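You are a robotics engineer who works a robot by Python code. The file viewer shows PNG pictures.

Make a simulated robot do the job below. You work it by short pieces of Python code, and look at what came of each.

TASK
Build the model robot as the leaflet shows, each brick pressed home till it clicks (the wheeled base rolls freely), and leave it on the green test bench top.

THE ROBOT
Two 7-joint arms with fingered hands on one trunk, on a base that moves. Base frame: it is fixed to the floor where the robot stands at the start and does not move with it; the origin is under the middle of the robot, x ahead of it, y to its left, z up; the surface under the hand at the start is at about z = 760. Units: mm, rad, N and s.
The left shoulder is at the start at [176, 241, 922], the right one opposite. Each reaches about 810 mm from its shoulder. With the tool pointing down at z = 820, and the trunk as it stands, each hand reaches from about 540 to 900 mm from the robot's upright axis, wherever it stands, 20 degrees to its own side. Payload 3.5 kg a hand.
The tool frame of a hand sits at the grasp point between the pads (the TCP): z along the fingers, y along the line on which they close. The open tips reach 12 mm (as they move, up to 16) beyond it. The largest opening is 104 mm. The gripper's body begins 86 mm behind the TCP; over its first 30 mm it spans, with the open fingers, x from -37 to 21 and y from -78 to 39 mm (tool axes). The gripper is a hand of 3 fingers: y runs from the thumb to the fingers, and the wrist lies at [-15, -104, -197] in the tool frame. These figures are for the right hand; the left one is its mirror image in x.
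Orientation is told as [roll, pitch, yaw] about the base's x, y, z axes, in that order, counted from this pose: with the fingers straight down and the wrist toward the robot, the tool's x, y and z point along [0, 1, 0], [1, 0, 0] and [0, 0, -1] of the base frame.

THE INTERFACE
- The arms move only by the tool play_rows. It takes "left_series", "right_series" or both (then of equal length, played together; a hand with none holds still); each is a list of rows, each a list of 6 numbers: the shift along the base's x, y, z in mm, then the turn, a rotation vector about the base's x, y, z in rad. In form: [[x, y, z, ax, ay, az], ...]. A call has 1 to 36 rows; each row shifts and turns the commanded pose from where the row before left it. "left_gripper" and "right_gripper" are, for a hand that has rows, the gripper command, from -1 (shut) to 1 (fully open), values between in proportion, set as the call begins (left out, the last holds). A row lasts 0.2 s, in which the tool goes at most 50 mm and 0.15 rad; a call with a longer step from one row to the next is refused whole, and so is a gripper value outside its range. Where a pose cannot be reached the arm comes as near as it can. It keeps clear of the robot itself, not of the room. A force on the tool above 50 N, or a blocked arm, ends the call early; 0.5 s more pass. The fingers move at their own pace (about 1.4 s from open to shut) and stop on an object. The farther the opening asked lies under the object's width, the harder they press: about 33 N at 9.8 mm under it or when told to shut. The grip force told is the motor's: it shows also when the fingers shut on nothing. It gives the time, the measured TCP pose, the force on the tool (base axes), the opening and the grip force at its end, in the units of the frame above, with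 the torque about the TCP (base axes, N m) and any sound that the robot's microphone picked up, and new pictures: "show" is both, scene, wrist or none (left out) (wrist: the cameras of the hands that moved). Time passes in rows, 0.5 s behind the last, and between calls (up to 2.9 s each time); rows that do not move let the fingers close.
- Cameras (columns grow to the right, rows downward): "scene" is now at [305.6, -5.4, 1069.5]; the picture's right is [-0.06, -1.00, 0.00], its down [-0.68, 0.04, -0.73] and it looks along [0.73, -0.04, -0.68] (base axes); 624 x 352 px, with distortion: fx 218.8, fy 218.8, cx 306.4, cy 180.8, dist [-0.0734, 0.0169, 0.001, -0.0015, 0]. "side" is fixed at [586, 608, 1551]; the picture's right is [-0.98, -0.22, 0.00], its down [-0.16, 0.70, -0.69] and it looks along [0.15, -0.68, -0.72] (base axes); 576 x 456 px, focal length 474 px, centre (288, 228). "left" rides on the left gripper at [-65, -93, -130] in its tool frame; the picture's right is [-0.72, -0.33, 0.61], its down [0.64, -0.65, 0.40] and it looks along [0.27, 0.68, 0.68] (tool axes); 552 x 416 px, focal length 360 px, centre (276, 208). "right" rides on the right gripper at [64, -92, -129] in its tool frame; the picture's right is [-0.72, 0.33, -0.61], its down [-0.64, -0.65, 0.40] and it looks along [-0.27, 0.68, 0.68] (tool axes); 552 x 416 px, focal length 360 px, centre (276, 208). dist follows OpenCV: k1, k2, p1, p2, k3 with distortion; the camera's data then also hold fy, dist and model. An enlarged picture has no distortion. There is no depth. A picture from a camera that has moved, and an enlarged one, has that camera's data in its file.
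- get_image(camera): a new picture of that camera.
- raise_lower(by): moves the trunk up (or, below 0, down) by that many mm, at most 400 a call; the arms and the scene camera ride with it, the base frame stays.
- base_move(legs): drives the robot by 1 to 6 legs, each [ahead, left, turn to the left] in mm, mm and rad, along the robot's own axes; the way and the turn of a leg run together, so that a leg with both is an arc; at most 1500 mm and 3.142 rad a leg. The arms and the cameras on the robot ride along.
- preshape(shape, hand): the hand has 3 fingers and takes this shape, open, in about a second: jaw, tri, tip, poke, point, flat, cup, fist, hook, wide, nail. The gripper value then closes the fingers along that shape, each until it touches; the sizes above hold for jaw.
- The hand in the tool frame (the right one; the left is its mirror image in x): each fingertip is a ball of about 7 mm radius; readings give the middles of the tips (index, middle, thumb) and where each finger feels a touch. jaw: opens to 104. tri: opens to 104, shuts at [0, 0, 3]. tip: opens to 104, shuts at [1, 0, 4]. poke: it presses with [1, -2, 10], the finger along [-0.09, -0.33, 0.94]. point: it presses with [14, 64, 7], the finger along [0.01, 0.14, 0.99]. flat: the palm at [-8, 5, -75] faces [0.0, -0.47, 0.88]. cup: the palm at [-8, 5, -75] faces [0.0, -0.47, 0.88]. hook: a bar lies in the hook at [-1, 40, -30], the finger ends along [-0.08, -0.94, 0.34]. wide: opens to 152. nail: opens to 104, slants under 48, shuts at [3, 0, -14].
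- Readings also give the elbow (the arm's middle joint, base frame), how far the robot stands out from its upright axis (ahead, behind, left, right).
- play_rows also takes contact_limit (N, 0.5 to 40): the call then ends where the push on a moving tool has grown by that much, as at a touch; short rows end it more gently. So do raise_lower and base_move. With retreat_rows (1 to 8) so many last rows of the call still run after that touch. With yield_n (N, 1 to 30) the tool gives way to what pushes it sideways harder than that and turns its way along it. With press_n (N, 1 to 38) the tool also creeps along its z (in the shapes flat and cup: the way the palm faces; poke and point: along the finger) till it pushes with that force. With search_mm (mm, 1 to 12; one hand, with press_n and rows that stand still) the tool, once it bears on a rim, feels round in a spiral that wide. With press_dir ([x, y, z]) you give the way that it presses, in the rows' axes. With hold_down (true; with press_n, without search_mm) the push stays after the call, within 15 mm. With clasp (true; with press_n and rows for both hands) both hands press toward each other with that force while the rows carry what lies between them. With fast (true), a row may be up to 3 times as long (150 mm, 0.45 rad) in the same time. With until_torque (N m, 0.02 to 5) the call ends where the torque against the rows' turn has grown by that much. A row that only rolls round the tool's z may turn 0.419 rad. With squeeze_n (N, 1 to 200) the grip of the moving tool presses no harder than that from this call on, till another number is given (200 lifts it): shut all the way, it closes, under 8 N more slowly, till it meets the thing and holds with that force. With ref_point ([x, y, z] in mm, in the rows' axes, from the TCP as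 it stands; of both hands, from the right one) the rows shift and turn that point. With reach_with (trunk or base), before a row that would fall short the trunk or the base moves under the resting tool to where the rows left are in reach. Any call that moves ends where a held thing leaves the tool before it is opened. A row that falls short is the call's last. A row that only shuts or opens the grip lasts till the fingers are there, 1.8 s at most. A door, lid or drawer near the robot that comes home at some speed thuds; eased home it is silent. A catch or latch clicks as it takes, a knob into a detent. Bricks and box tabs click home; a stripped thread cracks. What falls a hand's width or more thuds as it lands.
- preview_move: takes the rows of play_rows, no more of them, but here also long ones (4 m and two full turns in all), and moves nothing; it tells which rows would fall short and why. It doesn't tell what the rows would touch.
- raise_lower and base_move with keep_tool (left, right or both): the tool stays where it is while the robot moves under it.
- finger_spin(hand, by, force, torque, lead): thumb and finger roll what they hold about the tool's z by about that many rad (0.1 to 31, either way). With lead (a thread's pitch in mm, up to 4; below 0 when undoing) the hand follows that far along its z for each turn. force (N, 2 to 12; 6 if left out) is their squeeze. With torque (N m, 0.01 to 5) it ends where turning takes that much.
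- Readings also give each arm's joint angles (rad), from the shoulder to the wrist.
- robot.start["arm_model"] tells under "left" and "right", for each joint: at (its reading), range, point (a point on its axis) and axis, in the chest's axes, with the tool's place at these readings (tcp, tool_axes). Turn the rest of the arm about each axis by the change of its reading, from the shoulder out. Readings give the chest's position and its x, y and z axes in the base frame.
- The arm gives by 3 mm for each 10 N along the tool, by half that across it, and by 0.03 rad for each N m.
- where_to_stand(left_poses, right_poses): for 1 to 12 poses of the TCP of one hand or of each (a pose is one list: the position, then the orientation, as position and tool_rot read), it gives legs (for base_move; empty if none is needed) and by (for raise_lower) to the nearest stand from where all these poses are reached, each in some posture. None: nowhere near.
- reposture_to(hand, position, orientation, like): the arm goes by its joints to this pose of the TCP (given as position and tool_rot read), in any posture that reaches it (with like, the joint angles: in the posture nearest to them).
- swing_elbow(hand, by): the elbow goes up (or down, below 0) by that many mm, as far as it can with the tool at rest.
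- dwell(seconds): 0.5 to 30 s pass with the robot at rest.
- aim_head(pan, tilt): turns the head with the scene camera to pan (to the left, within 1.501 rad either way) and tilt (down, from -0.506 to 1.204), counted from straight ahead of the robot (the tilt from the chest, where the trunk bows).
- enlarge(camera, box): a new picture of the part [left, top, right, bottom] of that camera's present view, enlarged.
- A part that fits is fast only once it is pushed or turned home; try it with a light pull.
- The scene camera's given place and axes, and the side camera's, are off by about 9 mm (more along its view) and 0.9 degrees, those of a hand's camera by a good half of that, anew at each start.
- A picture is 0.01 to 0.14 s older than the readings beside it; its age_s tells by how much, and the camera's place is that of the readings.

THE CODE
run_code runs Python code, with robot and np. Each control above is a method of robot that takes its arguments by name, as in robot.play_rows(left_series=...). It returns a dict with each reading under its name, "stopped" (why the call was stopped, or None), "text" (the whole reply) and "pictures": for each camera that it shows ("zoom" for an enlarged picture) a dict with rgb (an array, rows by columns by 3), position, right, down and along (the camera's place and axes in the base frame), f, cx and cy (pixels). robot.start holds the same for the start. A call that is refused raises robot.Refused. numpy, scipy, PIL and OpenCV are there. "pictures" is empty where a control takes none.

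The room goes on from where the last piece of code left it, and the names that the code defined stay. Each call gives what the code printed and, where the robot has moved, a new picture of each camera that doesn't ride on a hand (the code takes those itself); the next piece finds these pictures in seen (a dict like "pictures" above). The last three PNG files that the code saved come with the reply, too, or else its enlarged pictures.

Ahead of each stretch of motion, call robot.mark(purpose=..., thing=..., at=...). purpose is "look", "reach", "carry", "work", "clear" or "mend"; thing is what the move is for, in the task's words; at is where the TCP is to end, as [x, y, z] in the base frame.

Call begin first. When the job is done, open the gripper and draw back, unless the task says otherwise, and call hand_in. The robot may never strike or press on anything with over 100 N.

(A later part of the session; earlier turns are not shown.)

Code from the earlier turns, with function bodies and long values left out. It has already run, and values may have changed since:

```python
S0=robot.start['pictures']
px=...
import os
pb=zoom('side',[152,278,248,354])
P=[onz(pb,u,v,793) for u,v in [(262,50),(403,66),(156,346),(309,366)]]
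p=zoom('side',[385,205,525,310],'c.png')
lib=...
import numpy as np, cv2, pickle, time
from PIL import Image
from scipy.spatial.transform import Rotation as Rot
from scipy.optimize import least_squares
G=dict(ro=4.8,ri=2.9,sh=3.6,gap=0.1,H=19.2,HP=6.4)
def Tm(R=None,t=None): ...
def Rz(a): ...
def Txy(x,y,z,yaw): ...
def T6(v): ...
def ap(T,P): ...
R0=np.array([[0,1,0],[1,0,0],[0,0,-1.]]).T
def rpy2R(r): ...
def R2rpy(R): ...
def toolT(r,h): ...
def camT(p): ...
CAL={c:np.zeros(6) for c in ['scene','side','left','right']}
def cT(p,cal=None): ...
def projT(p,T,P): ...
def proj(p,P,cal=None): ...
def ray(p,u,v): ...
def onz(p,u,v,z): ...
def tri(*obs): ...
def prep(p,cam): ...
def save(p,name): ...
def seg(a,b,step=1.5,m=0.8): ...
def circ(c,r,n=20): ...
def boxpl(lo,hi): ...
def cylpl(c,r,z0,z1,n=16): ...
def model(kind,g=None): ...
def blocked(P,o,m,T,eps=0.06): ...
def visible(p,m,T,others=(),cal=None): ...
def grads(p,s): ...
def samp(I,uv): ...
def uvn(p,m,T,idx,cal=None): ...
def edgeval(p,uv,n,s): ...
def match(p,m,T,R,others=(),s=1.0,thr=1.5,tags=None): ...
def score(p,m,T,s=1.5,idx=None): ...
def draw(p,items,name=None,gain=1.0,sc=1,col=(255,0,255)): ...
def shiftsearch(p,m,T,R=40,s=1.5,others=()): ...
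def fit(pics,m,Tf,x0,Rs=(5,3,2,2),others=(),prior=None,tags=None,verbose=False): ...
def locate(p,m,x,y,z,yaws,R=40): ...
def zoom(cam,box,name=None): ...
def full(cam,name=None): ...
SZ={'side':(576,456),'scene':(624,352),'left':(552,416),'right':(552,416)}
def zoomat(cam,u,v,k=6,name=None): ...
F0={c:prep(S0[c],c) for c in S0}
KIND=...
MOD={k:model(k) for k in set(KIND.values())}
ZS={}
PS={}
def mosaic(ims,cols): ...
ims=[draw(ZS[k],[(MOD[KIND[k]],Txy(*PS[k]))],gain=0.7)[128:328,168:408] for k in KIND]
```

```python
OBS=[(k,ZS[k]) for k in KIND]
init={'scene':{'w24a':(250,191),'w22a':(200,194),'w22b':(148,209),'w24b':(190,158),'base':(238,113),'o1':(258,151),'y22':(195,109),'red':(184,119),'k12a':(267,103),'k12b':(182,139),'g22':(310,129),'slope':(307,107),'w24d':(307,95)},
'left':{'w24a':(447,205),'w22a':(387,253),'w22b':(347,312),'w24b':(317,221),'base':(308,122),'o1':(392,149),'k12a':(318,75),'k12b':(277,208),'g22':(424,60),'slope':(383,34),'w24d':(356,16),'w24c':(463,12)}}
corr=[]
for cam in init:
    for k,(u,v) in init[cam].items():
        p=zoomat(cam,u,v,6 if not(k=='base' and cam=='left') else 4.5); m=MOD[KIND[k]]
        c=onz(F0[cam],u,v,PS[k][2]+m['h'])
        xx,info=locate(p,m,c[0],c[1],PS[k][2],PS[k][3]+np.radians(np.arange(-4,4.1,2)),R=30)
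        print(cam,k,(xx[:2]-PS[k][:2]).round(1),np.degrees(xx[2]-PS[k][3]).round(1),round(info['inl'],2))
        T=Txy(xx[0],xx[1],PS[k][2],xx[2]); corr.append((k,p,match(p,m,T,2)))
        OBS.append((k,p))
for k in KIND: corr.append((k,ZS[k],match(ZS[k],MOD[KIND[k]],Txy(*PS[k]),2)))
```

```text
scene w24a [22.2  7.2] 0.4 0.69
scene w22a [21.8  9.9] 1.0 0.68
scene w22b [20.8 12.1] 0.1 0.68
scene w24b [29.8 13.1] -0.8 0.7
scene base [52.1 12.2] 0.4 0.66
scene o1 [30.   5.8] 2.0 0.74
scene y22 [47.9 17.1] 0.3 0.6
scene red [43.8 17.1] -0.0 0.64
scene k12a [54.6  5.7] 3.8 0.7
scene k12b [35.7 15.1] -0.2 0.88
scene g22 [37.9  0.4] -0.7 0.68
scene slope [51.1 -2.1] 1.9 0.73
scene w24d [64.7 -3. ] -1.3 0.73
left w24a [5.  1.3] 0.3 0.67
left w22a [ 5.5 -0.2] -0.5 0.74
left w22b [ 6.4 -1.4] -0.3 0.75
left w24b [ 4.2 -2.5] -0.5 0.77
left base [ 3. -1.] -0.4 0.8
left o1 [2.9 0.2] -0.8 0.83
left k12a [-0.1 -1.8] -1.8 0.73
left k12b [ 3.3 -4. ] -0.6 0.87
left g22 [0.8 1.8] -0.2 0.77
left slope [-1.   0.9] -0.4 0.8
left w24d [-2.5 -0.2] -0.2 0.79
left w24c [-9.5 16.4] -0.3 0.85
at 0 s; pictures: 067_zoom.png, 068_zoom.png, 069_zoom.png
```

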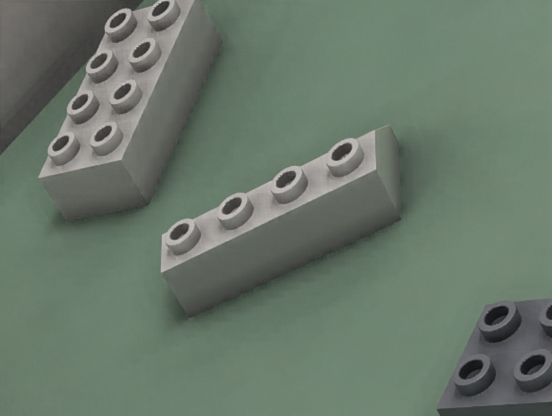

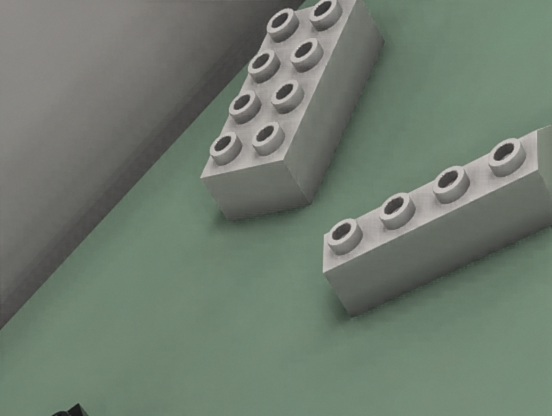

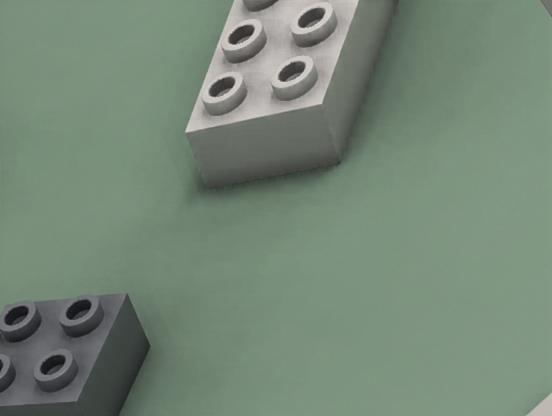

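```python
from scipy.sparse import lil_matrix
def nopic(): save(np.zeros((8,8,3),np.uint8),'z.png')
OBS=[(k,p) for k,p in OBS if not(k=='w24c' and p['cam']=='left')]
corr=[c for c in corr if not(c[0]=='w24c' and c[1]['cam']=='left')]
G['HB']=9.6; G['lip']=3.4; G['sy']=0.0; G['rr']=7.9
ZT=760.; ZB=20.
gk=['ro','ri','sh','H','HP','HB','lip','sy','rr']
def dmodel(kind):
    m=model(kind); D=[]
    for q in gk:
        g=dict(G); g[q]+=1e-4; P=model(kind,g)['P']; D.append((P-m['P'])/1e-4 if P.shape==m['P'].shape else 0*m['P'])
    return m,np.array(D)
PRI={'scene':[7,7,10,.012,.012,.012],'side':[7,7,10,.012,.012,.012],'left':[3.5,3.5,5,.007,.007,.007],'right':[3.5,3.5,5,.007,.007,.007]}
def bundle(corr,geo=True,extra=None,fs=0.7):
    global ZT,ZB
    ks=sorted({c[0] for c in corr}); cams=['scene','side','left','right']
    DM={kd:dmodel(kd) for kd in set(KIND.values())}
    x0=np.r_[np.concatenate([CAL[c] for c in cams]),ZT,ZB,np.zeros(len(gk)),np.concatenate([PS[k][[0,1,3]] for k in ks])]
    o0=26+len(gk)
    def res(x):
        cal={c:x[6*i:6*i+6] for i,c in enumerate(cams)}; r=[]
        for k,p,c in corr:
            j=o0+3*ks.index(k); m,D=DM[KIND[k]]
            P=m['P'][c['idx']]+np.tensordot(x[26:o0],D[:,c['idx']],1)
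            T=Txy(x[j],x[j+1],x[24]+(x[25] if k=='base' else 0),x[j+2])
            e=((proj(p,ap(T,P),cal)-c['q'])*c['n']).sum(1)*c['w']
            r.append(0.5*np.sign(e)*fs*np.sqrt(np.log1p((e/fs)**2)))
        r.append(np.concatenate([cal[c]/PRI[c] for c in cams])); r.append([(x[24]-760)/4]); r.append(x[26:o0]/(1 if geo else 1e-3))
        if extra: r.append(extra(cal))
        return np.concatenate(r)
    o=least_squares(res,x0,x_scale='jac',max_nfev=25); x=o.x
    for i,c in enumerate(cams): CAL[c]=x[6*i:6*i+6]
    ZT,ZB=x[24:26]
    for i,q in enumerate(gk): G[q]+=x[26+i]
    for i,k in enumerate(ks): j=o0+3*i; PS[k]=np.array([x[j],x[j+1],ZT+(ZB if k=='base' else 0),x[j+2]])
    for kd in MOD: MOD[kd]=model(kd)
    C=np.linalg.inv(o.jac.T@o.jac); return o,np.sqrt(np.diag(C))
t=time.time()
o,sd=bundle(corr,geo=False,fs=30)
for R in (4,2.5,2):
    corr=[(k,p,match(p,MOD[KIND[k]],Txy(*PS[k]),R)) for k,p in OBS]
    o,sd=bundle(corr)
    print(R,o.cost,np.median(np.abs(o.fun))*2,ZT,ZB,{k:round(v,2) for k,v in G.items()},time.time()-t)
for c in CAL: print(c,CAL[c][:3].round(1),np.degrees(CAL[c][3:]).round(2))
print(sd[:26].round(4))
for k in PS: print(k,PS[k][:3].round(1),np.degrees(PS[k][3]).round(1))
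nopic()
```

```text
4 582.6569694939752 0.3085970815824227 757.6120738467902 21.668898357614164 {'ro': np.float64(4.6), 'ri': np.float64(2.88), 'sh': np.float64(4.18), 'gap': 0.1, 'H': np.float64(18.64), 'HP': np.float64(5.75), 'HB': np.float64(9.84), 'lip': np.float64(4.31), 'sy': np.float64(-0.27), 'rr': np.float64(7.76)} 82.61663293838501
2.5 399.4088513138219 0.26660456970209717 757.6426837987005 21.666963780165226 {'ro': np.float64(4.61), 'ri': np.float64(2.89), 'sh': np.float64(4.2), 'gap': 0.1, 'H': np.float64(18.63), 'HP': np.float64(5.76), 'HB': np.float64(9.82), 'lip': np.float64(5.21), 'sy': np.float64(-0.29), 'rr': np.float64(7.75)} 122.78759264945984
2 359.64186147903587 0.251037398453169 757.6497095978822 21.67794689473095 {'ro': np.float64(4.61), 'ri': np.float64(2.89), 'sh': np.float64(4.2), 'gap': 0.1, 'H': np.float64(18.63), 'HP': np.float64(5.76), 'HB': np.float64(9.82), 'lip': np.float64(6.03), 'sy': np.float64(-0.26), 'rr': np.float64(7.73)} 149.39898824691772
scene [3.7 6.7 7.4] [-0.99 -0.39  0.17]
side [-4.5 -3.1  0.4] [-0.28 -0.13  0.33]
left [-2.7 -0.2 -4.5] [-0.13 -0.12 -0.1 ]
right [-0. -0. -0.] [-0.  0.  0.]
[2.9917e+00 2.7005e+00 3.3626e+00 3.0000e-04 3.7000e-03 3.5000e-03
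 3.7996e+00 2.9911e+00 3.0007e+00 5.0000e-04 3.5000e-03 3.7000e-03
 2.7573e+00 2.8372e+00 3.2990e+00 3.1000e-03 2.1000e-03 3.4000e-03
 3.5000e+00 3.5000e+00 5.0000e+00 7.0000e-03 7.0000e-03 7.0000e-03
 2.5960e+00 1.0840e-01]
base [867.9 148.5 779.3] 93.6
w24a [583.3  78.1 757.6] 153.5
w24b [689.5 224.4 757.6] 36.5
w24c [ 824.3 -138.5  757.6] 126.1
w24d [1010.9  -47.9  757.6] 124.4
slope [918.8 -45.9 757.6] 56.6
w22a [579.8 169.5 757.6] 86.6
w22b [547.7 251.6 757.6] 10.5
g22 [794.7 -43.3 757.6] 31.4
g24 [ 930.7 -456.2  757.6] 168.4
b44 [ 935.  -359.5  757.6] 80.8
b24 [ 814.6 -403.   757.6] 13.1
k22a [ 846.1 -313.3  757.6] 87.1
k22b [1010.5 -180.6  757.6] 11.2
tile [ 863.1 -225.7  757.6] 74.9
o1 [702.6  77.4 757.6] 13314.9
o2 [1041.1 -436.2  757.6] -330531.0
red [874.1 306.9 757.6] -71991.6
y22 [932.4 292.7 757.6] 75.7
k12a [960.7  78.6 757.6] 75.1
k12b [769.6 274.  757.6] 32.2
at 0 s; pictures: z.png
```

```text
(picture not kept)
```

```python
for k in ['o1','o2','red']: PS[k][3]=0
sd_,sc_,lf_,rt_=F0['side'],F0['scene'],F0['left'],F0['right']
print('leaf top left',tri((sd_,337,168),(sc_,323,18)).round(0))
print('leaf top right',tri((sd_,353,55),(sc_,590,22)).round(0))
for n,(u,v) in {'foot1':(309,260),'foot2':(398,270),'foot3':(328,145),'tab1':(460,446),'tab2':(424,56),'tab3':(241,45),'tab4':(75,387)}.items(): print(n,onz(sd_,u,v,ZT).round(0))
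for n,(u,v) in {'lf1':(331,231),'lf2':(553,205),'tabFL':(53,325),'tabBL':(178,97),'tabF':(623,251),'tabB':(322,93)}.items(): print('scene',n,onz(sc_,u,v,ZT).round(0))
print('blue corner',tri((sd_,44,385),(sc_,176,75)).round(0))
for u,v in [(44,385),(250,413),(530,452)]: print(onz(sd_,u,v,850).round(0))
p=zoom('side',[400,200,576,456],'a.png')
p=zoom('side',[290,40,420,280],'b.png')
p=zoom('scene',[0,60,260,352],'c.png')
```

```text
leaf top left [ 648.  -49. 1022.]
leaf top right [ 671. -467. 1022.]
foot1 [691. -48. 758.]
foot2 [500. -60. 758.]
foot3 [ 715. -466.  758.]
tab1 [382. 283. 758.]
tab2 [  464. -1050.   758.]
tab3 [ 1121. -1002.   758.]
tab4 [1040.  323.  758.]
scene lf1 [501. -58. 758.]
scene lf2 [ 526. -490.  758.]
scene tabFL [382. 303. 758.]
scene tabBL [1078.  405.  758.]
scene tabF [ 431. -515.  758.]
scene tabB [1061. -105.  758.]
blue corner [1040.  362.  844.]
[1037.  364.  850.]
[711. 338. 850.]
[311. 308. 850.]
at 0 s; pictures: a.png, b.png, c.png
```

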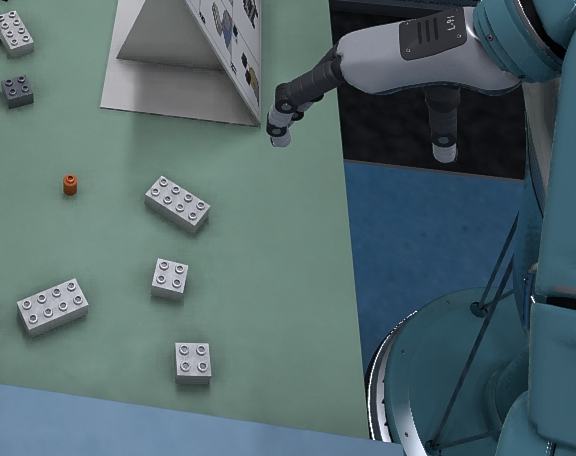

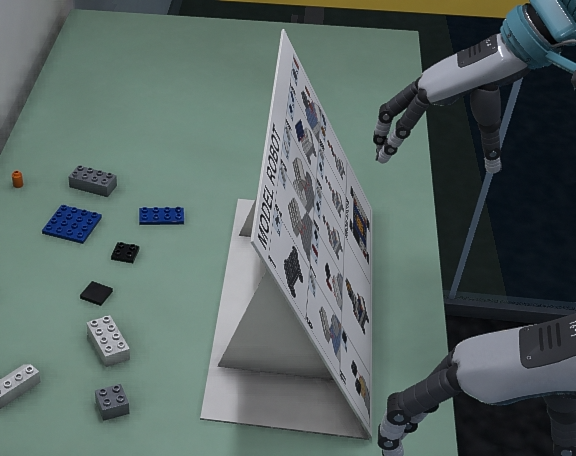

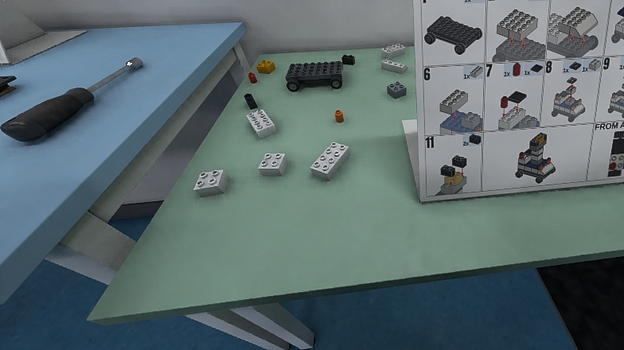

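```python
def ws(**k):
    try:
        r=robot.where_to_stand(**k); return r['text']
    except robot.Refused as e: return 'REF '+str(e)
print(ws(right_poses=[[1041,-436,775,0,0,0]]))
print(ws(left_poses=[[1011,-48,775,0,0,0]]))
print(ws(left_poses=[[868,148,810,0,0,0]]))
for x in (1100,1150,1200,1300): print(x,ws(left_poses=[[x,-100,800,0,0,0]]))
print(ws(right_poses=[[1041,-436,775,0,0,0],[868,148,810,0,0,0]]))
print(ws(right_poses=[[1041,-436,775,0,0,0],[868,148,1400,0,0,0]]))
r=robot.preview_move(left_series=[[130,-100,-270,0,0,0]]); print(r)
r=robot.preview_move(left_series=[[415,-30,-240,0,0,0]]); print(r['text'])
p=zoom('side',[450,270,576,456],'a.png')
p=zoom('side',[430,0,576,200],'b.png')
```

```text
legs: [[300.0, -225.0, 0.0], [0.0, 0.0, 0.524]]
by: 200.0
legs: [[150.0, 0.0, 0.0], [0.0, 0.0, -1.047]]
by: 0.0
legs: [[75.0, 0.0, 0.0], [0.0, 0.0, -0.262]]
by: 0.0
1100 legs: [[300.0, -75.0, 0.0], [0.0, 0.0, -1.047]]
by: 200.0
1150 legs: [[300.0, -75.0, 0.0], [0.0, 0.0, -1.047]]
by: 200.0
1200 legs: None
by: None
1300 legs: None
by: None
legs: [[300.0, -225.0, 0.0], [0.0, 0.0, 1.047]]
by: 200.0
legs: None
by: None
{'stopped': None, 'text': 'every row is in reach\nleft fingertips at the last pose, as now bent (base frame): [[641.0, 70.0, 775.0], [642.0, 87.0, 774.0], [524.0, 76.0, 776.0]]', 'every row is in reach': '', 'left fingertips at the last pose, as now bent (base frame)': [[641.0, 70.0, 775.0], [642.0, 87.0, 774.0], [524.0, 76.0, 776.0]], 'pictures': {}}
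left hand would fall short: row 1 (row 1: the arm is stretched; short by 20.0 mm and 0.0 rad; no clear posture reaches the last pose from here; it does with the base 100.0 mm ahead and 0.0 to the left; it does with the tool turned by [0.0, -0.524, 0.0] rad about the base axes; with reach_with the robot looks for a place from which the rows are in reach)
left fingertips at the last pose, as now bent (base frame): [[926.0, 140.0, 805.0], [927.0, 157.0, 804.0], [809.0, 146.0, 806.0]]
at 0 s; pictures: scene, side, a.png, b.png
```

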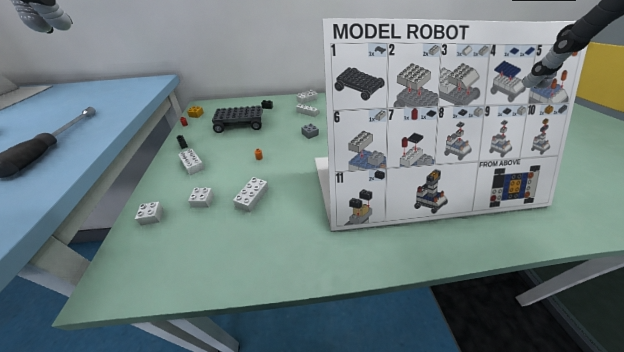

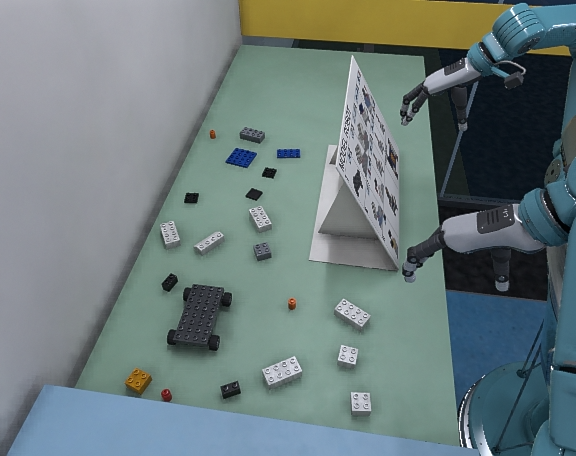

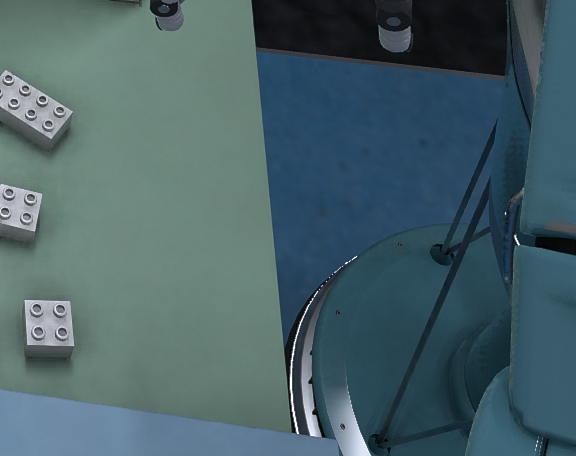

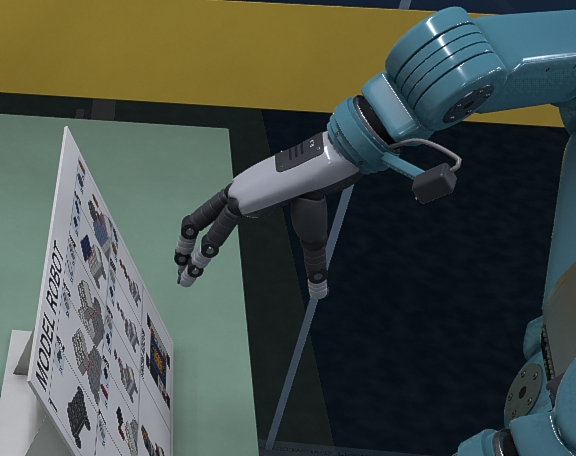

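```python
for pz in [[-1100,0,800,0,0,3.14],[-1300,0,800,0,0,3.14],[0,-1200,800,0,0,-1.57],[0,-1400,800,0,0,-1.57],[0,1200,900,0,0,1.57],[0,1050,900,0,0,1.57],[600,1050,900,0,0,1.0],[1100,300,900,0,0,0],[1150,300,900,0,0,0],[1100,-600,900,0,0,0],[1150,-100,1100,0,0,0],[1200,-100,1100,0,0,0]]:
    print(pz,ws(right_poses=[pz]).replace('\n',' '),'|',ws(left_poses=[pz]).replace('\n',' '))
for dz in (200,300,400,500,600): print(dz,robot.preview_move(right_series=[[100,0,dz,0,0,0]])['text'][:400])
nopic()
```

```text
[-1100, 0, 800, 0, 0, 3.14] legs: [[-525.0, 225.0, 0.0], [0.0, 0.0, -0.524]] by: 100.0 | legs: [[-675.0, -225.0, 0.0]] by: 100.0
[-1300, 0, 800, 0, 0, 3.14] legs: [[-525.0, 0.0, 0.0], [0.0, 0.0, -1.571]] by: 100.0 | legs: [[-900.0, -225.0, 0.0]] by: 100.0
[0, -1200, 800, 0, 0, -1.57] legs: [[0.0, -450.0, 0.0]] by: 0.0 | legs: [[-300.0, -825.0, 0.0], [0.0, 0.0, -0.262]] by: 0.0
[0, -1400, 800, 0, 0, -1.57] legs: [[-150.0, -600.0, 0.0]] by: 0.0 | legs: [[-150.0, -825.0, 0.0], [0.0, 0.0, -1.047]] by: 0.0
[0, 1200, 900, 0, 0, 1.57] legs: [[75.0, 975.0, 0.0]] by: 100.0 | legs: [[-75.0, 450.0, 0.0]] by: 0.0
[0, 1050, 900, 0, 0, 1.57] legs: [[75.0, 825.0, 0.0]] by: 100.0 | legs: [[-75.0, 300.0, 0.0]] by: 0.0
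[600, 1050, 900, 0, 0, 1.0] legs: [[75.0, 900.0, 0.0]] by: 100.0 | legs: [[150.0, 375.0, 0.0]] by: 200.0
[1100, 300, 900, 0, 0, 0] legs: [[300.0, 0.0, 0.0], [0.0, 0.0, 1.571]] by: 200.0 | legs: [[300.0, 0.0, 0.0], [0.0, 0.0, -0.524]] by: 200.0
[1150, 300, 900, 0, 0, 0] legs: [[300.0, 0.0, 0.0], [0.0, 0.0, 1.571]] by: 200.0 | legs: None by: None
[1100, -600, 900, 0, 0, 0] legs: [[300.0, -450.0, 0.0], [0.0, 0.0, 1.047]] by: 200.0 | legs: [[300.0, -525.0, 0.0], [0.0, 0.0, -1.047]] by: 200.0
[1150, -100, 1100, 0, 0, 0] legs: [[300.0, -75.0, 0.0], [0.0, 0.0, 1.047]] by: 200.0 | legs: [[300.0, -75.0, 0.0], [0.0, 0.0, -1.047]] by: 200.0
[1200, -100, 1100, 0, 0, 0] legs: None by: None | legs: None by: None
200 right hand would fall short: row 1 (row 1: joint 2 at its end (1 is at the shoulder); short by 11.0 mm and 0.0 rad; another posture of the arm reaches the last pose; with reach_with the robot looks for a place from which the rows are in reach)
right fingertips at the last pose, as now bent (base frame): [[632.0, -275.0, 1184.0], [633.0, -292.0, 1183.0], [515.0, -281.0, 1185.0]]
300 right hand would fall short: row 1 (row 1: joint 2 at its end (1 is at the shoulder); short by 100.0 mm and 0.0 rad; the last pose is in reach with the trunk moved by 200.0 mm; with reach_with the robot looks for a place from which the rows are in reach)
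right fingertips at the last pose, as now bent (base frame): [[632.0, -275.0, 1284.0], [633.0, -292.0, 1283.0], [515.0, -281.0, 1285.0]]
400 right hand would fall short: row 1 (row 1: joint 2, 6 at its end (1 is at the shoulder); short by 192.0 mm and 0.0 rad; the last pose is in reach with the trunk moved by 350.0 mm; with reach_with the robot looks for a place from which the rows are in reach)
right fingertips at the last pose, as now bent (base frame): [[632.0, -275.0, 1384.0], [633.0, -292.0, 1383.0], [515.0, -281.0, 1385.0]]
500 right hand would fall short: row 1 (row 1: joint 2, 6 at its end (1 is at the shoulder); short by 287.0 mm and 0.0 rad; the last pose is in reach with the trunk moved by 450.0 mm; with reach_with the robot looks for a place from which the rows are in reach)
right fingertips at the last pose, as now bent (base frame): [[632.0, -275.0, 1484.0], [633.0, -292.0, 1483.0], [515.0, -281.0, 1485.0]]
600 right hand would fall short: row 1 (row 1: joint 2, 6 at its end (1 is at the shoulder); short by 383.0 mm and 0.0 rad; the last pose is in reach with the trunk moved by 600.0 mm; with reach_with the robot looks for a place from which the rows are in reach)
right fingertips at the last pose, as now bent (base frame): [[632.0, -275.0, 1584.0], [633.0, -292.0, 1583.0], [515.0, -281.0, 1585.0]]
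at 0 s; pictures: scene, side, z.png
```

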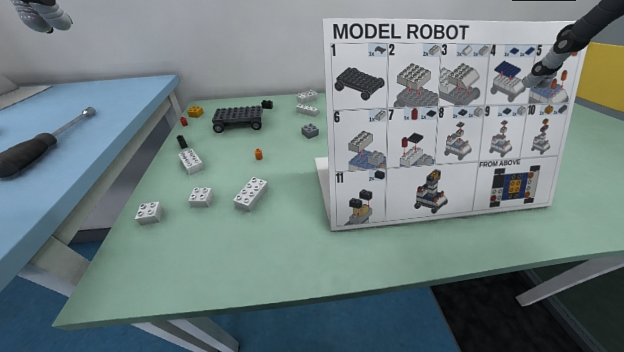

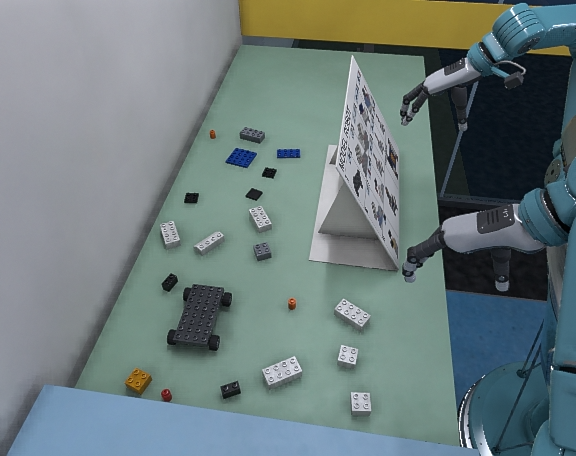

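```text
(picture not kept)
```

```python
def bright(p,g=0.6): return (255*(p['rgb']/255.)**g).astype(np.uint8)
p=zoom('right',[0,40,100,150]); save(bright(p,0.8),'a.png')
p=zoom('right',[80,205,175,285]); save(bright(p,0.7),'b.png')
p=zoom('scene',[484,55,540,100]); I=bright(p,0.5)[90:300,160:440]; save(cv2.resize(I,None,fx=2.5,fy=2.5,interpolation=cv2.INTER_CUBIC),'c.png')
```

```text
at 0 s; pictures: a.png, b.png, c.png
```

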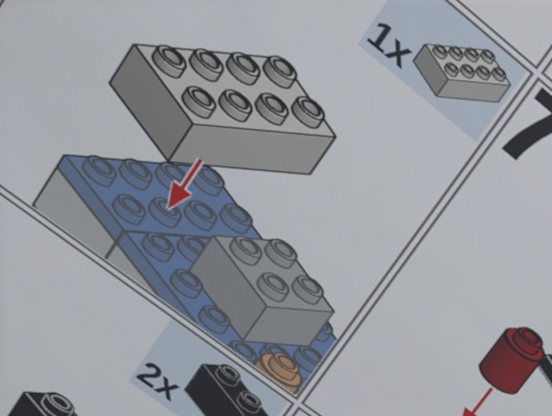

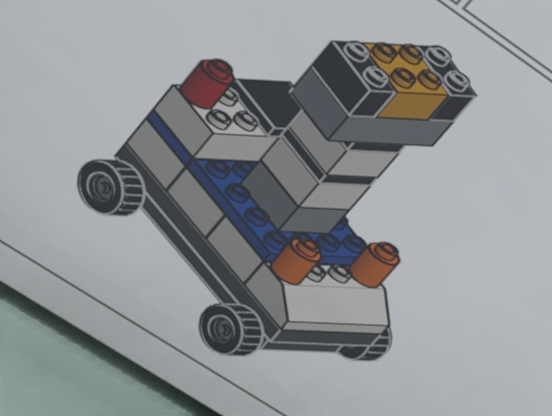

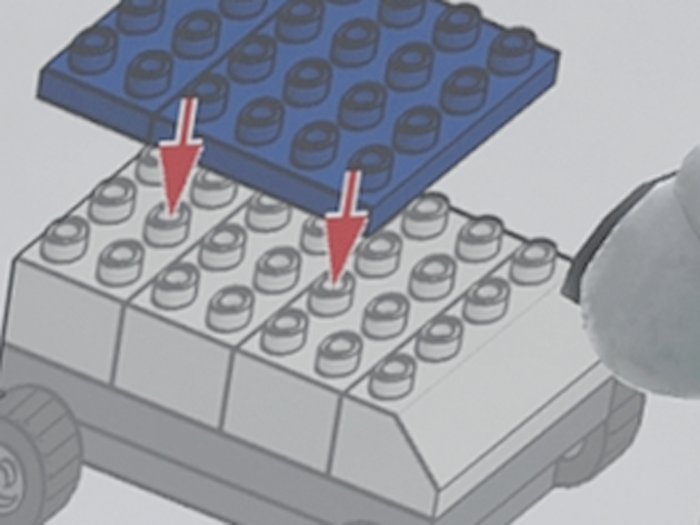

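```python
p=zoom('right',[95,115,187,205]); save(bright(p,0.8),'a.png')
p=zoom('right',[180,150,300,245]); save(bright(p,0.8),'b.png')
p=zoom('right',[150,15,330,180]); save(bright(p,0.8),'c.png')
```

```text
at 0 s; pictures: a.png, b.png, c.png
```

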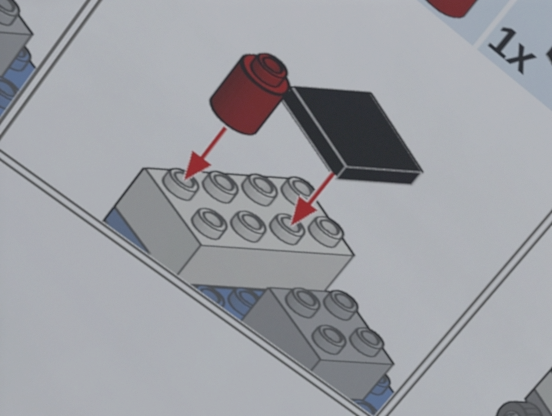

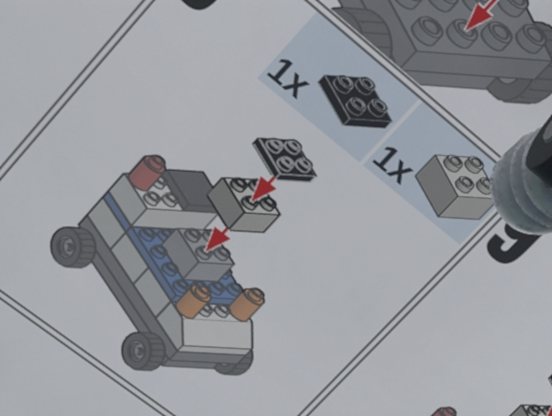

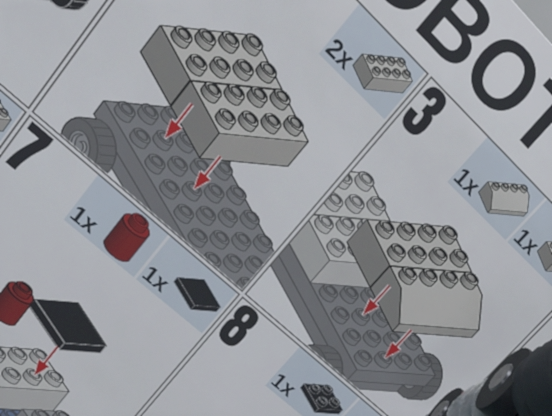

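```python
lib2=r'''
AM=robot.start['arm_model']
def skew(a): return np.array([[0,-a[2],a[1]],[a[2],0,-a[0]],[-a[1],a[0],0]])
def rod(a,t): K=skew(a); return np.eye(3)+np.sin(t)*K+(1-np.cos(t))*K@K
ARM={}
for h in AM:
    a=AM[h]; ax=np.array(a['axis'],float); ax/=np.linalg.norm(ax,axis=1,keepdims=True)
    ARM[h]=dict(at=np.array(a['at']),rng=np.array(a['range']),pt=np.array(a['point'],float),ax=ax,tcp=np.array(a['tcp'],float),R=np.array(a['tool_axes']).T)
def fk(h,q):
    A=ARM[h]; R=np.eye(3);t=np.zeros(3);P=[];X=[]
    for i in range(7):
        p=R@A['pt'][i]+t; P.append(p); X.append(R@A['ax'][i])
        Ri=rod(A['ax'][i],q[i]-A['at'][i]); t=t+R@(A['pt'][i]-Ri@A['pt'][i]); R=R@Ri
    return Tm(R@A['R'],R@A['tcp']+t),np.array(P),np.array(X)
def rlog(R):
    v=np.array([R[2,1]-R[1,2],R[0,2]-R[2,0],R[1,0]-R[0,1]])/2; s=np.linalg.norm(v); c=(np.trace(R)-1)/2
    if s<1e-9: return v if c>0 else Rot.from_matrix(R).as_rotvec()
    return v/s*np.arctan2(s,c)
def ik(h,Tc,q0,it=40,lim=True):
    q=np.array(q0,float); A=ARM[h]
    for _ in range(it):
        T,P,X=fk(h,q); e=np.r_[(Tc[:3,3]-T[:3,3])/300,rlog(Tc[:3,:3]@T[:3,:3].T)]
        if np.linalg.norm(e)<3e-4: break
        J=np.vstack([np.cross(X,T[:3,3]-P).T/300,X.T])
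        dq=J.T@np.linalg.solve(J@J.T+2e-3*np.eye(6),e); n=np.abs(dq).max(); q+=dq*min(1,0.4/n)
        if lim: q=np.clip(q,A['rng'][:,0],A['rng'][:,1])
    return q,np.linalg.norm(e)
def chestT(r): return Tm(np.array(r['chest axes'],float).T,r['chest position'])
LP=np.array([[501,-56,758],[526,-492,758],[673,-484,1022],[648,-47,1022.]])
def d_leaf(P):
    P=np.atleast_2d(P); e1=LP[1]-LP[0]; e2=LP[3]-LP[0]
    a=np.clip((P-LP[0])@e1/(e1@e1),0,1); b=np.clip((P-LP[0])@e2/(e2@e2),0,1)
    return np.linalg.norm(P-(LP[0]+a[:,None]*e1+b[:,None]*e2),axis=1)
def d_wall(P): P=np.atleast_2d(P); return 1040+(323-P[:,1])*0.0611-P[:,0]
def d_blue(P):
    P=np.atleast_2d(P); dy=308+(P[:,0]-311)*0.0745-P[:,1]; dz=P[:,2]-848
    return np.where((dy<0)&(dz<0),np.maximum(dy,dz),np.hypot(np.maximum(dy,0),np.maximum(dz,0)))
def handpts(h,T):
    s=1 if h=='right' else -1
    L=[([-15,-104,-197],52),([-12,-70,-155],42),([-8,-35,-115],36),([-5,0,-92],30),([64,-92,-129],28),([-3,35,-60],24),([0,-50,-55],18)]
    return ap(T,np.array([[s*p[0],p[1],p[2]] for p,r in L],float)),np.array([r for p,r in L])
def clear(h,C,q):
    T,P,X=fk(h,q); P=ap(C,P); T=C@T; t=np.linspace(0,1,7)[:,None]
    hp,hr=handpts(h,T)
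    Q=np.vstack([P[1]+t*(P[3]-P[1]),P[3]+t*(P[5]-P[3]),hp]); rr=np.r_[[58]*7,[52]*7,hr]
    return (d_leaf(Q)-rr).min(),(d_wall(Q)-rr).min(),(d_blue(Q)-rr).min()
def margin(h,q): A=ARM[h]['rng']; return np.minimum(q-A[:,0],A[:,1]-q).min()
def down(x,y,z,yaw): return Tm(Rz(yaw)@R0,[x,y,z])
def family(h,C,T,q0,n=14,step=0.16):
    Tc=np.linalg.inv(C)@T; q,e=ik(h,Tc,q0,80,lim=False)
    if e>2e-3: return []
    out=[q]
    for sg in(1,-1):
        qq=q.copy(); prev=None
        for _ in range(n):
            TT,P,X=fk(h,qq); J=np.vstack([np.cross(X,TT[:3,3]-P).T/300,X.T]); v=np.linalg.svd(J)[2][-1]
            v=v*(sg*np.sign(v[np.abs(v).argmax()]) if prev is None else np.sign(v@prev)); prev=v
            qq,e=ik(h,Tc,qq+step*v,10,lim=False); out.append(qq)
    return out
'''
open('lib2.py','w').write(lib2); exec(lib2)
r0=robot.start
C0=chestT(r0)
for h in('left','right'):
    T,P,X=fk(h,r0[h+'_joint angles']); print(h,(C0@T)[:3,3].round(1),ap(C0,P[3]).round(1),np.linalg.norm(P[3]-P[1]),np.linalg.norm(P[5]-P[3]))
# stretch limit
q=ARM['right']['at'].copy()
for a in (0.035,0.2,0.4,0.6,0.8,1.0):
    q[3]=a;T,P,X=fk('right',q); print(a,np.linalg.norm(P[5]-P[1]).round(1))
nopic()
```

```text
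left [ 452.7  176.9 1049.3] [ 349.2  424.1 1090.8] 303.0085967055751 279.8221091601288
right [ 473.5 -280.8  987.3] [ 167.3 -475.8 1113.7] 302.9340545121563 279.89978627140977
0.035 580.9
0.2 582.8
0.4 579.9
0.6 571.1
0.8 556.6
1.0 536.6
at 0 s; pictures: z.png
```

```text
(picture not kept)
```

```python
def wrap(a): return (a+np.pi)%(2*np.pi)-np.pi
def yawopts(k):
    a=PS[k][3]; kd=KIND[k]
    if kd=='round': return np.radians(np.arange(-90,121,15))
    if kd in('22','p22','tile','p44') or k=='g24': return wrap(a+np.arange(4)*np.pi/2)
    return wrap(a+np.arange(2)*np.pi)
def quick(S,T):
    W=ap(T,[-15,-104,-197]); d=np.linalg.norm(W-S)
    hp,hr=handpts('right',T); ch=min((d_leaf(hp)-hr).min(),(d_wall(hp)-hr).min(),(d_blue(hp)-hr).min())
    if d>582: return 582-d-10,d,0,0
    n=(W-S)/d; a=(303**2-280**2+d*d)/(2*d); rr=np.sqrt(303**2-a*a)
    up=np.array([0,0,1.])-n[2]*n; up/=np.linalg.norm(up); rt=np.cross(n,up); best=(-1e9,0)
    for sw in np.radians([0,30,60,90]):
        E=S+a*n+rr*(np.cos(sw)*up+np.sin(sw)*rt); t=np.linspace(0,1,7)[:,None]
        c=(d_leaf(np.vstack([S+t*(E-S),E+t*(W-E)]))-55).min()
        if c>best[0]: best=(c,sw)
    return min(best[0],ch,(578-d)*2),d,best[0],ch
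tasks={k:[down(PS[k][0],PS[k][1],ZT+12,a) for a in yawopts(k)] for k in KIND if k!='base'}
by=PS['base'][3]
for nm,(du,z) in {'m1':(56,45),'m2':(-56,45),'m3':(0,170)}.items():
    tasks[nm+'v']=[down(868,148+du,ZT+z,by-np.pi/2)]; tasks[nm+'u']=[down(868,148+du,ZT+z,by)]
res=[]
for y in (-300,-250,-200,-150,-100,-50,0):
  for hd in (45,60,75):
    for z in (1130,1180,1230,1280):
        x=382+(303-y)*0.0605-105
        S=np.array([x,y,z])+Rz(np.radians(hd))@np.array([20,-240.5,0])
        sc={k:max(quick(S,T)[0] for T in Ts) for k,Ts in tasks.items()}
        o=sorted(sc.items(),key=lambda t:t[1]); res.append((o[0][1],y,hd,z,S.round(0),[(k,int(v)) for k,v in o[:6]]))
res.sort(key=lambda t:-t[0])
for r in res[:14]: print(r[1:])
nopic()
```

```text
(-150, 75, 1130, array([ 542., -193., 1130.]), [('o2', 1), ('k22b', 1), ('y22', 5), ('w24d', 12), ('red', 19), ('k12b', 30)])
(-100, 75, 1130, array([ 539., -143., 1130.]), [('o2', 1), ('k22b', 1), ('w24d', 12), ('red', 19), ('y22', 22), ('k12b', 30)])
(-100, 75, 1180, array([ 539., -143., 1180.]), [('o2', 1), ('k22b', 1), ('y22', 9), ('w24d', 12), ('red', 19), ('k12b', 30)])
(-100, 75, 1230, array([ 539., -143., 1230.]), [('o2', 1), ('k22b', 1), ('y22', 5), ('w24d', 12), ('red', 19), ('k12b', 30)])
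(-50, 60, 1130, array([ 517., -153., 1130.]), [('o2', 1), ('k22b', 1), ('y22', 5), ('w24d', 12), ('red', 19), ('k12b', 30)])
(-50, 60, 1180, array([ 517., -153., 1180.]), [('o2', 1), ('k22b', 1), ('y22', 5), ('w24d', 12), ('red', 19), ('k12b', 30)])
(-50, 75, 1130, array([ 536.,  -93., 1130.]), [('o2', 1), ('k22b', 1), ('w24d', 12), ('red', 19), ('y22', 22), ('k12b', 30)])
(-50, 75, 1180, array([ 536.,  -93., 1180.]), [('o2', 1), ('k22b', 1), ('w24d', 12), ('red', 19), ('y22', 22), ('k12b', 30)])
(-50, 75, 1230, array([ 536.,  -93., 1230.]), [('o2', 1), ('k22b', 1), ('w24d', 12), ('red', 19), ('y22', 22), ('k12b', 30)])
(0, 60, 1130, array([ 514., -103., 1130.]), [('o2', 1), ('k22b', 1), ('w24d', 12), ('red', 19), ('y22', 22), ('k12b', 30)])
(0, 60, 1180, array([ 514., -103., 1180.]), [('o2', 1), ('k22b', 1), ('w24d', 12), ('red', 19), ('y22', 22), ('k12b', 30)])
(0, 75, 1130, array([ 533.,  -43., 1130.]), [('o2', 1), ('k22b', 1), ('w24d', 12), ('red', 19), ('y22', 22), ('k12b', 30)])
(0, 75, 1180, array([ 533.,  -43., 1180.]), [('o2', 0), ('k22b', 1), ('w24d', 12), ('red', 19), ('y22', 22), ('k12b', 30)])
(-150, 75, 1180, array([ 542., -193., 1180.]), [('y22', 0), ('o2', 1), ('k22b', 1), ('w24d', 12), ('red', 15), ('k12b', 30)])
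at 0 s; pictures: z.png
```

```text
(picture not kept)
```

```python
pa=zoom('scene',[50,205,154,263]); save(bright(pa,0.6),'a.png')
pb=zoom('side',[195,0,291,76]); save(bright(pb,0.7),'b.png')
pc=zoom('side',[10,345,106,421]); save(bright(pc,0.7),'c.png')
```

```text
at 0 s; pictures: a.png, b.png, c.png
```

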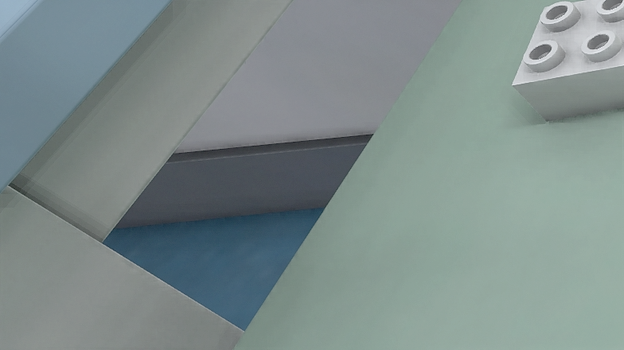

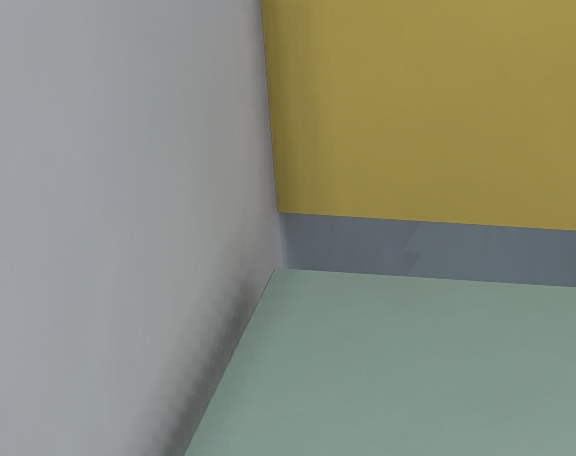

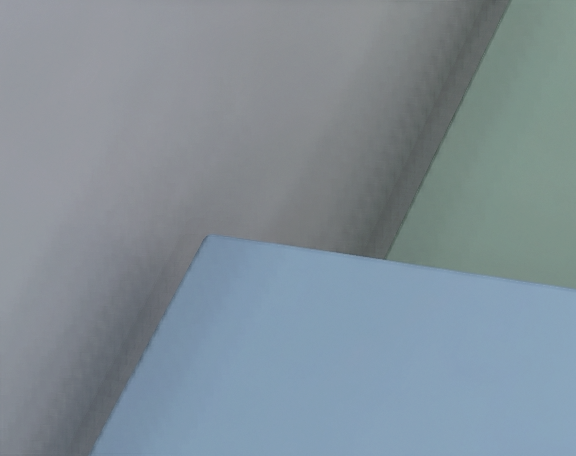

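```python
print('skirt foot',onz(pa,116,229,0).round(0),onz(pa,324,207,0).round(0))
for z in (80,100,120): print('skirt top/wall',z,onz(pa,174,153,z).round(0),onz(pa,372,134,z).round(0),' front edge',onz(pa,168,163,z).round(0))
print('table back',onz(pb,274,268,ZT).round(0),onz(pb,185,455,ZT).round(0),onz(pc,511,0,ZT).round(0),onz(pc,386,259,ZT).round(0))
p=zoom('scene',[130,55,234,113]); save(bright(p,0.8),'a.png')
pbl=p
```

```text
skirt foot [ 980. 1321.    0.] [ 994. 1125.    0.]
skirt top/wall 80 [1013. 1228.   80.] [1024. 1044.   80.]  front edge [1001. 1226.   80.]
skirt top/wall 100 [ 998. 1203.  100.] [1009. 1023.  100.]  front edge [ 987. 1200.  100.]
skirt top/wall 120 [ 984. 1178.  120.] [ 995. 1001.  120.]  front edge [ 973. 1175.  120.]
table back [ 1126. -1007.   758.] [1110. -777.  758.] [1047.  239.  758.] [1041.  325.  758.]
at 0 s; pictures: a.png
```

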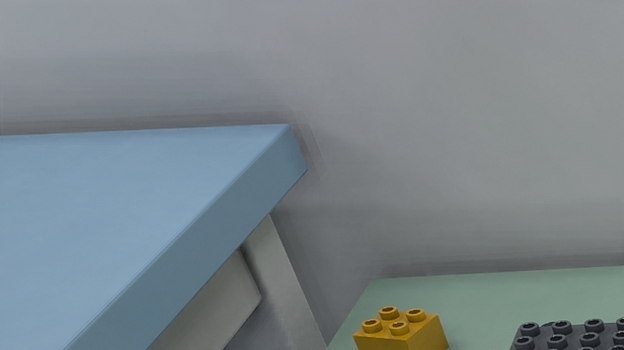

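```python
print('blue corner',tri((pbl,288,124),(pc,207,236)).round(0))
def d_wall(P): P=np.atleast_2d(P); return 1041+(325-P[:,1])*0.0638+12-P[:,0]
def Cst(x,y,hd,z): return Tm(Rz(np.radians(hd)),[x,y,z])
qn=np.array([0.5,1.2,0.3,1.2,1.5,-0.3,0.5])
def best(C,T,h='right',q0=qn):
    out=[]
    for q in family(h,C,T,q0,n=9,step=0.2):
        q=q.copy(); q[[4,6]]=wrap(q[[4,6]]); c=clear(h,C,q); out.append((min(margin(h,q)*150,min(c[0],60)),q,c))
    if not out: return None
    return max(out,key=lambda t:t[0])
for z in (1130,1190):
    C=Cst(300,-75,60,z); S=ap(C,[20,-240.5,0]); print('z',z,S.round(0))
    for k,Ts in tasks.items():
        line=[]
        for T in (Ts if KIND.get(k)!='round' else Ts[::2]):
            d=np.linalg.norm(ap(T,[-15,-104,-197])-S)
            if d>580: continue
            b=best(C,T)
            if b and b[0]>-5: line.append('%d:(d%d m%.1f L%d W%d B%d)'%(round(np.degrees(R2rpy(T[:3,:3])[2])),d,margin('right',b[1]),*[min(999,v) for v in b[2]]))
        print(' ',k,' '.join(line))
print(ws(right_poses=[[1041,-436,775,0,0,-0.5],[932,293,775,0,0,1.3],[800,0,1330,0,0,0.5]]))
print(ws(right_poses=[[1041,-436,775,0,0,-0.5],[932,293,775,0,0,1.3]]))
nopic()
```

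```text
blue corner [1040.  361.  847.]
z 1130 [ 518. -178. 1130.]
  w24a 154:(d321 m0.3 L-3 W228 B205) -26:(d333 m-0.0 L76 W432 B128)
  w24b 36:(d379 m0.6 L18 W234 B71)
  w24c 126:(d414 m0.0 L-4 W137 B429) -54:(d306 m0.1 L-1 W217 B347)
  w24d -56:(d497 m0.3 L6 W26 B272)
  slope 57:(d393 m0.1 L18 W110 B349) -123:(d525 m0.4 L7 W23 B277)
  w22a 87:(d300 m0.0 L20 W428 B100) 177:(d425 m0.8 L7 W232 B123) -3:(d378 m0.0 L27 W424 B68)
  w22b 10:(d433 m0.1 L17 W450 B26) 100:(d373 m0.6 L22 W244 B14) -170:(d507 m0.7 L5 W289 B36)
  g22 31:(d263 m0.1 L13 W225 B347) 121:(d384 m0.1 L19 W167 B330) -149:(d441 m0.2 L52 W142 B279)
  g24 
  b44 
  b24 
  k22a 177:(d479 m-0.0 L0 W90 B517)
  k22b 101:(d561 m0.2 L26 W-5 B481) -79:(d495 m0.2 L5 W-4 B402)
  tile 165:(d481 m0.0 L17 W69 B517)
  o1 -30:(d347 m0.1 L12 W314 B134) 0:(d301 m0.1 L1 W307 B167) 60:(d269 m0.1 L-3 W230 B208) 90:(d298 m0.2 L17 W236 B201) 120:(d344 m0.4 L17 W232 B202)
  o2 -90:(d555 m0.3 L20 W-37 B517) -60:(d516 m0.0 L0 W15 B517) 30:(d570 m0.0 L0 W3 B517)
  red 0:(d557 m0.1 L26 W121 B19) 30:(d526 m0.5 L32 W123 B6) 60:(d526 m0.4 L35 W134 B-8) 90:(d556 m0.6 L24 W119 B-15)
  y22 76:(d568 m0.6 L21 W85 B5)
  k12a 75:(d484 m1.0 L28 W70 B221)
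  k12b 32:(d450 m0.6 L29 W230 B30)
  m1v 4:(d455 m0.6 L32 W133 B87)
  m1u 94:(d482 m0.7 L36 W125 B87)
  m2v 4:(d373 m0.5 L29 W140 B181)
  m2u 94:(d427 m0.8 L32 W132 B198)
  m3v 4:(d391 m0.4 L62 W137 B221)
  m3u 94:(d433 m0.8 L55 W129 B193)
z 1190 [ 518. -178. 1190.]
  w24a 154:(d356 m0.5 L23 W244 B205) -26:(d366 m0.1 L81 W432 B128)
  w24b 36:(d408 m0.7 L40 W248 B71)
  w24c 126:(d441 m0.2 L37 W137 B429) -54:(d342 m0.2 L14 W217 B347)
  w24d -56:(d520 m0.4 L42 W26 B272)
  slope 57:(d421 m0.4 L58 W110 B349) -123:(d547 m0.5 L46 W23 B277)
  w22a 87:(d337 m0.2 L13 W428 B100) 177:(d452 m0.9 L34 W248 B123) -3:(d407 m0.1 L56 W424 B68)
  w22b 10:(d459 m0.2 L33 W450 B26) 100:(d403 m0.7 L39 W258 B14) -170:(d530 m0.7 L36 W310 B36)
  g22 31:(d304 m0.3 L22 W225 B347) 121:(d413 m0.5 L64 W167 B330) -149:(d467 m0.3 L82 W142 B293)
  g24 -102:(d505 m0.1 L20 W57 B548)
  b44 81:(d551 m0.1 L16 W118 B548) -99:(d480 m0.3 L10 W50 B548)
  b24 -167:(d490 m-0.0 L27 W132 B548)
  k22a 177:(d502 m0.2 L34 W90 B548)
  k22b 11:(d453 m0.2 L49 W15 B462) -79:(d517 m0.4 L34 W-4 B402)
  tile 165:(d505 m0.4 L68 W69 B536)
  o1 -60:(d422 m0.0 L40 W321 B129) -30:(d379 m0.1 L28 W314 B134) 0:(d337 m0.1 L16 W307 B167) 60:(d309 m0.3 L-3 W247 B208) 90:(d335 m0.4 L34 W247 B201) 120:(d376 m0.6 L51 W238 B202)
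  o2 -90:(d575 m0.5 L44 W-37 B548) -60:(d538 m0.3 L35 W15 B548) -30:(d528 m0.2 L16 W8 B548) 0:(d547 m0.1 L22 W1 B548)
  red 0:(d577 m0.4 L40 W121 B19) 30:(d548 m0.5 L59 W123 B6) 60:(d547 m0.6 L61 W134 B-8) 90:(d576 m0.5 L44 W119 B-15)
  y22 
  k12a 75:(d507 m1.1 L60 W70 B221)
  k12b 32:(d475 m0.7 L58 W230 B30)
  m1v 4:(d476 m0.7 L68 W133 B87)
  m1u 94:(d501 m1.1 L67 W125 B87)
  m2v 4:(d398 m0.6 L68 W140 B181)
  m2u 94:(d449 m0.9 L60 W132 B198)
  m3v 4:(d397 m0.4 L102 W137 B221)
  m3u 94:(d437 m0.9 L67 W129 B193)
legs: [[300.0, -75.0, 0.0], [0.0, 0.0, 1.047]]
by: 200.0
legs: [[300.0, -75.0, 0.0], [0.0, 0.0, 1.047]]
by: 200.0
at 0 s; pictures: scene, side, z.png
```

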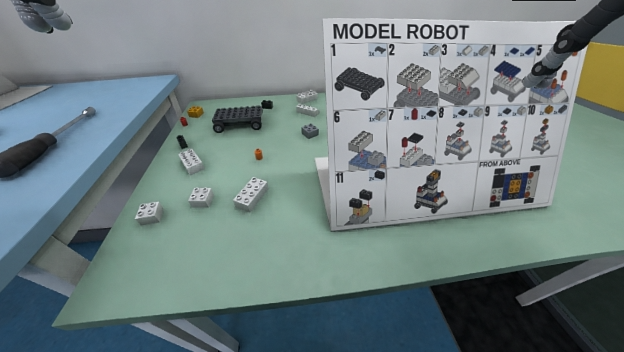

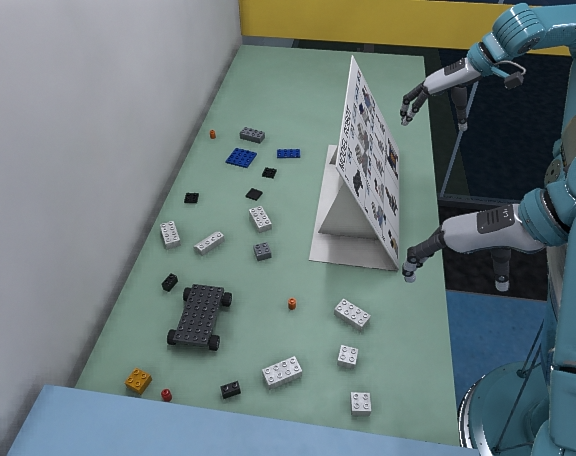

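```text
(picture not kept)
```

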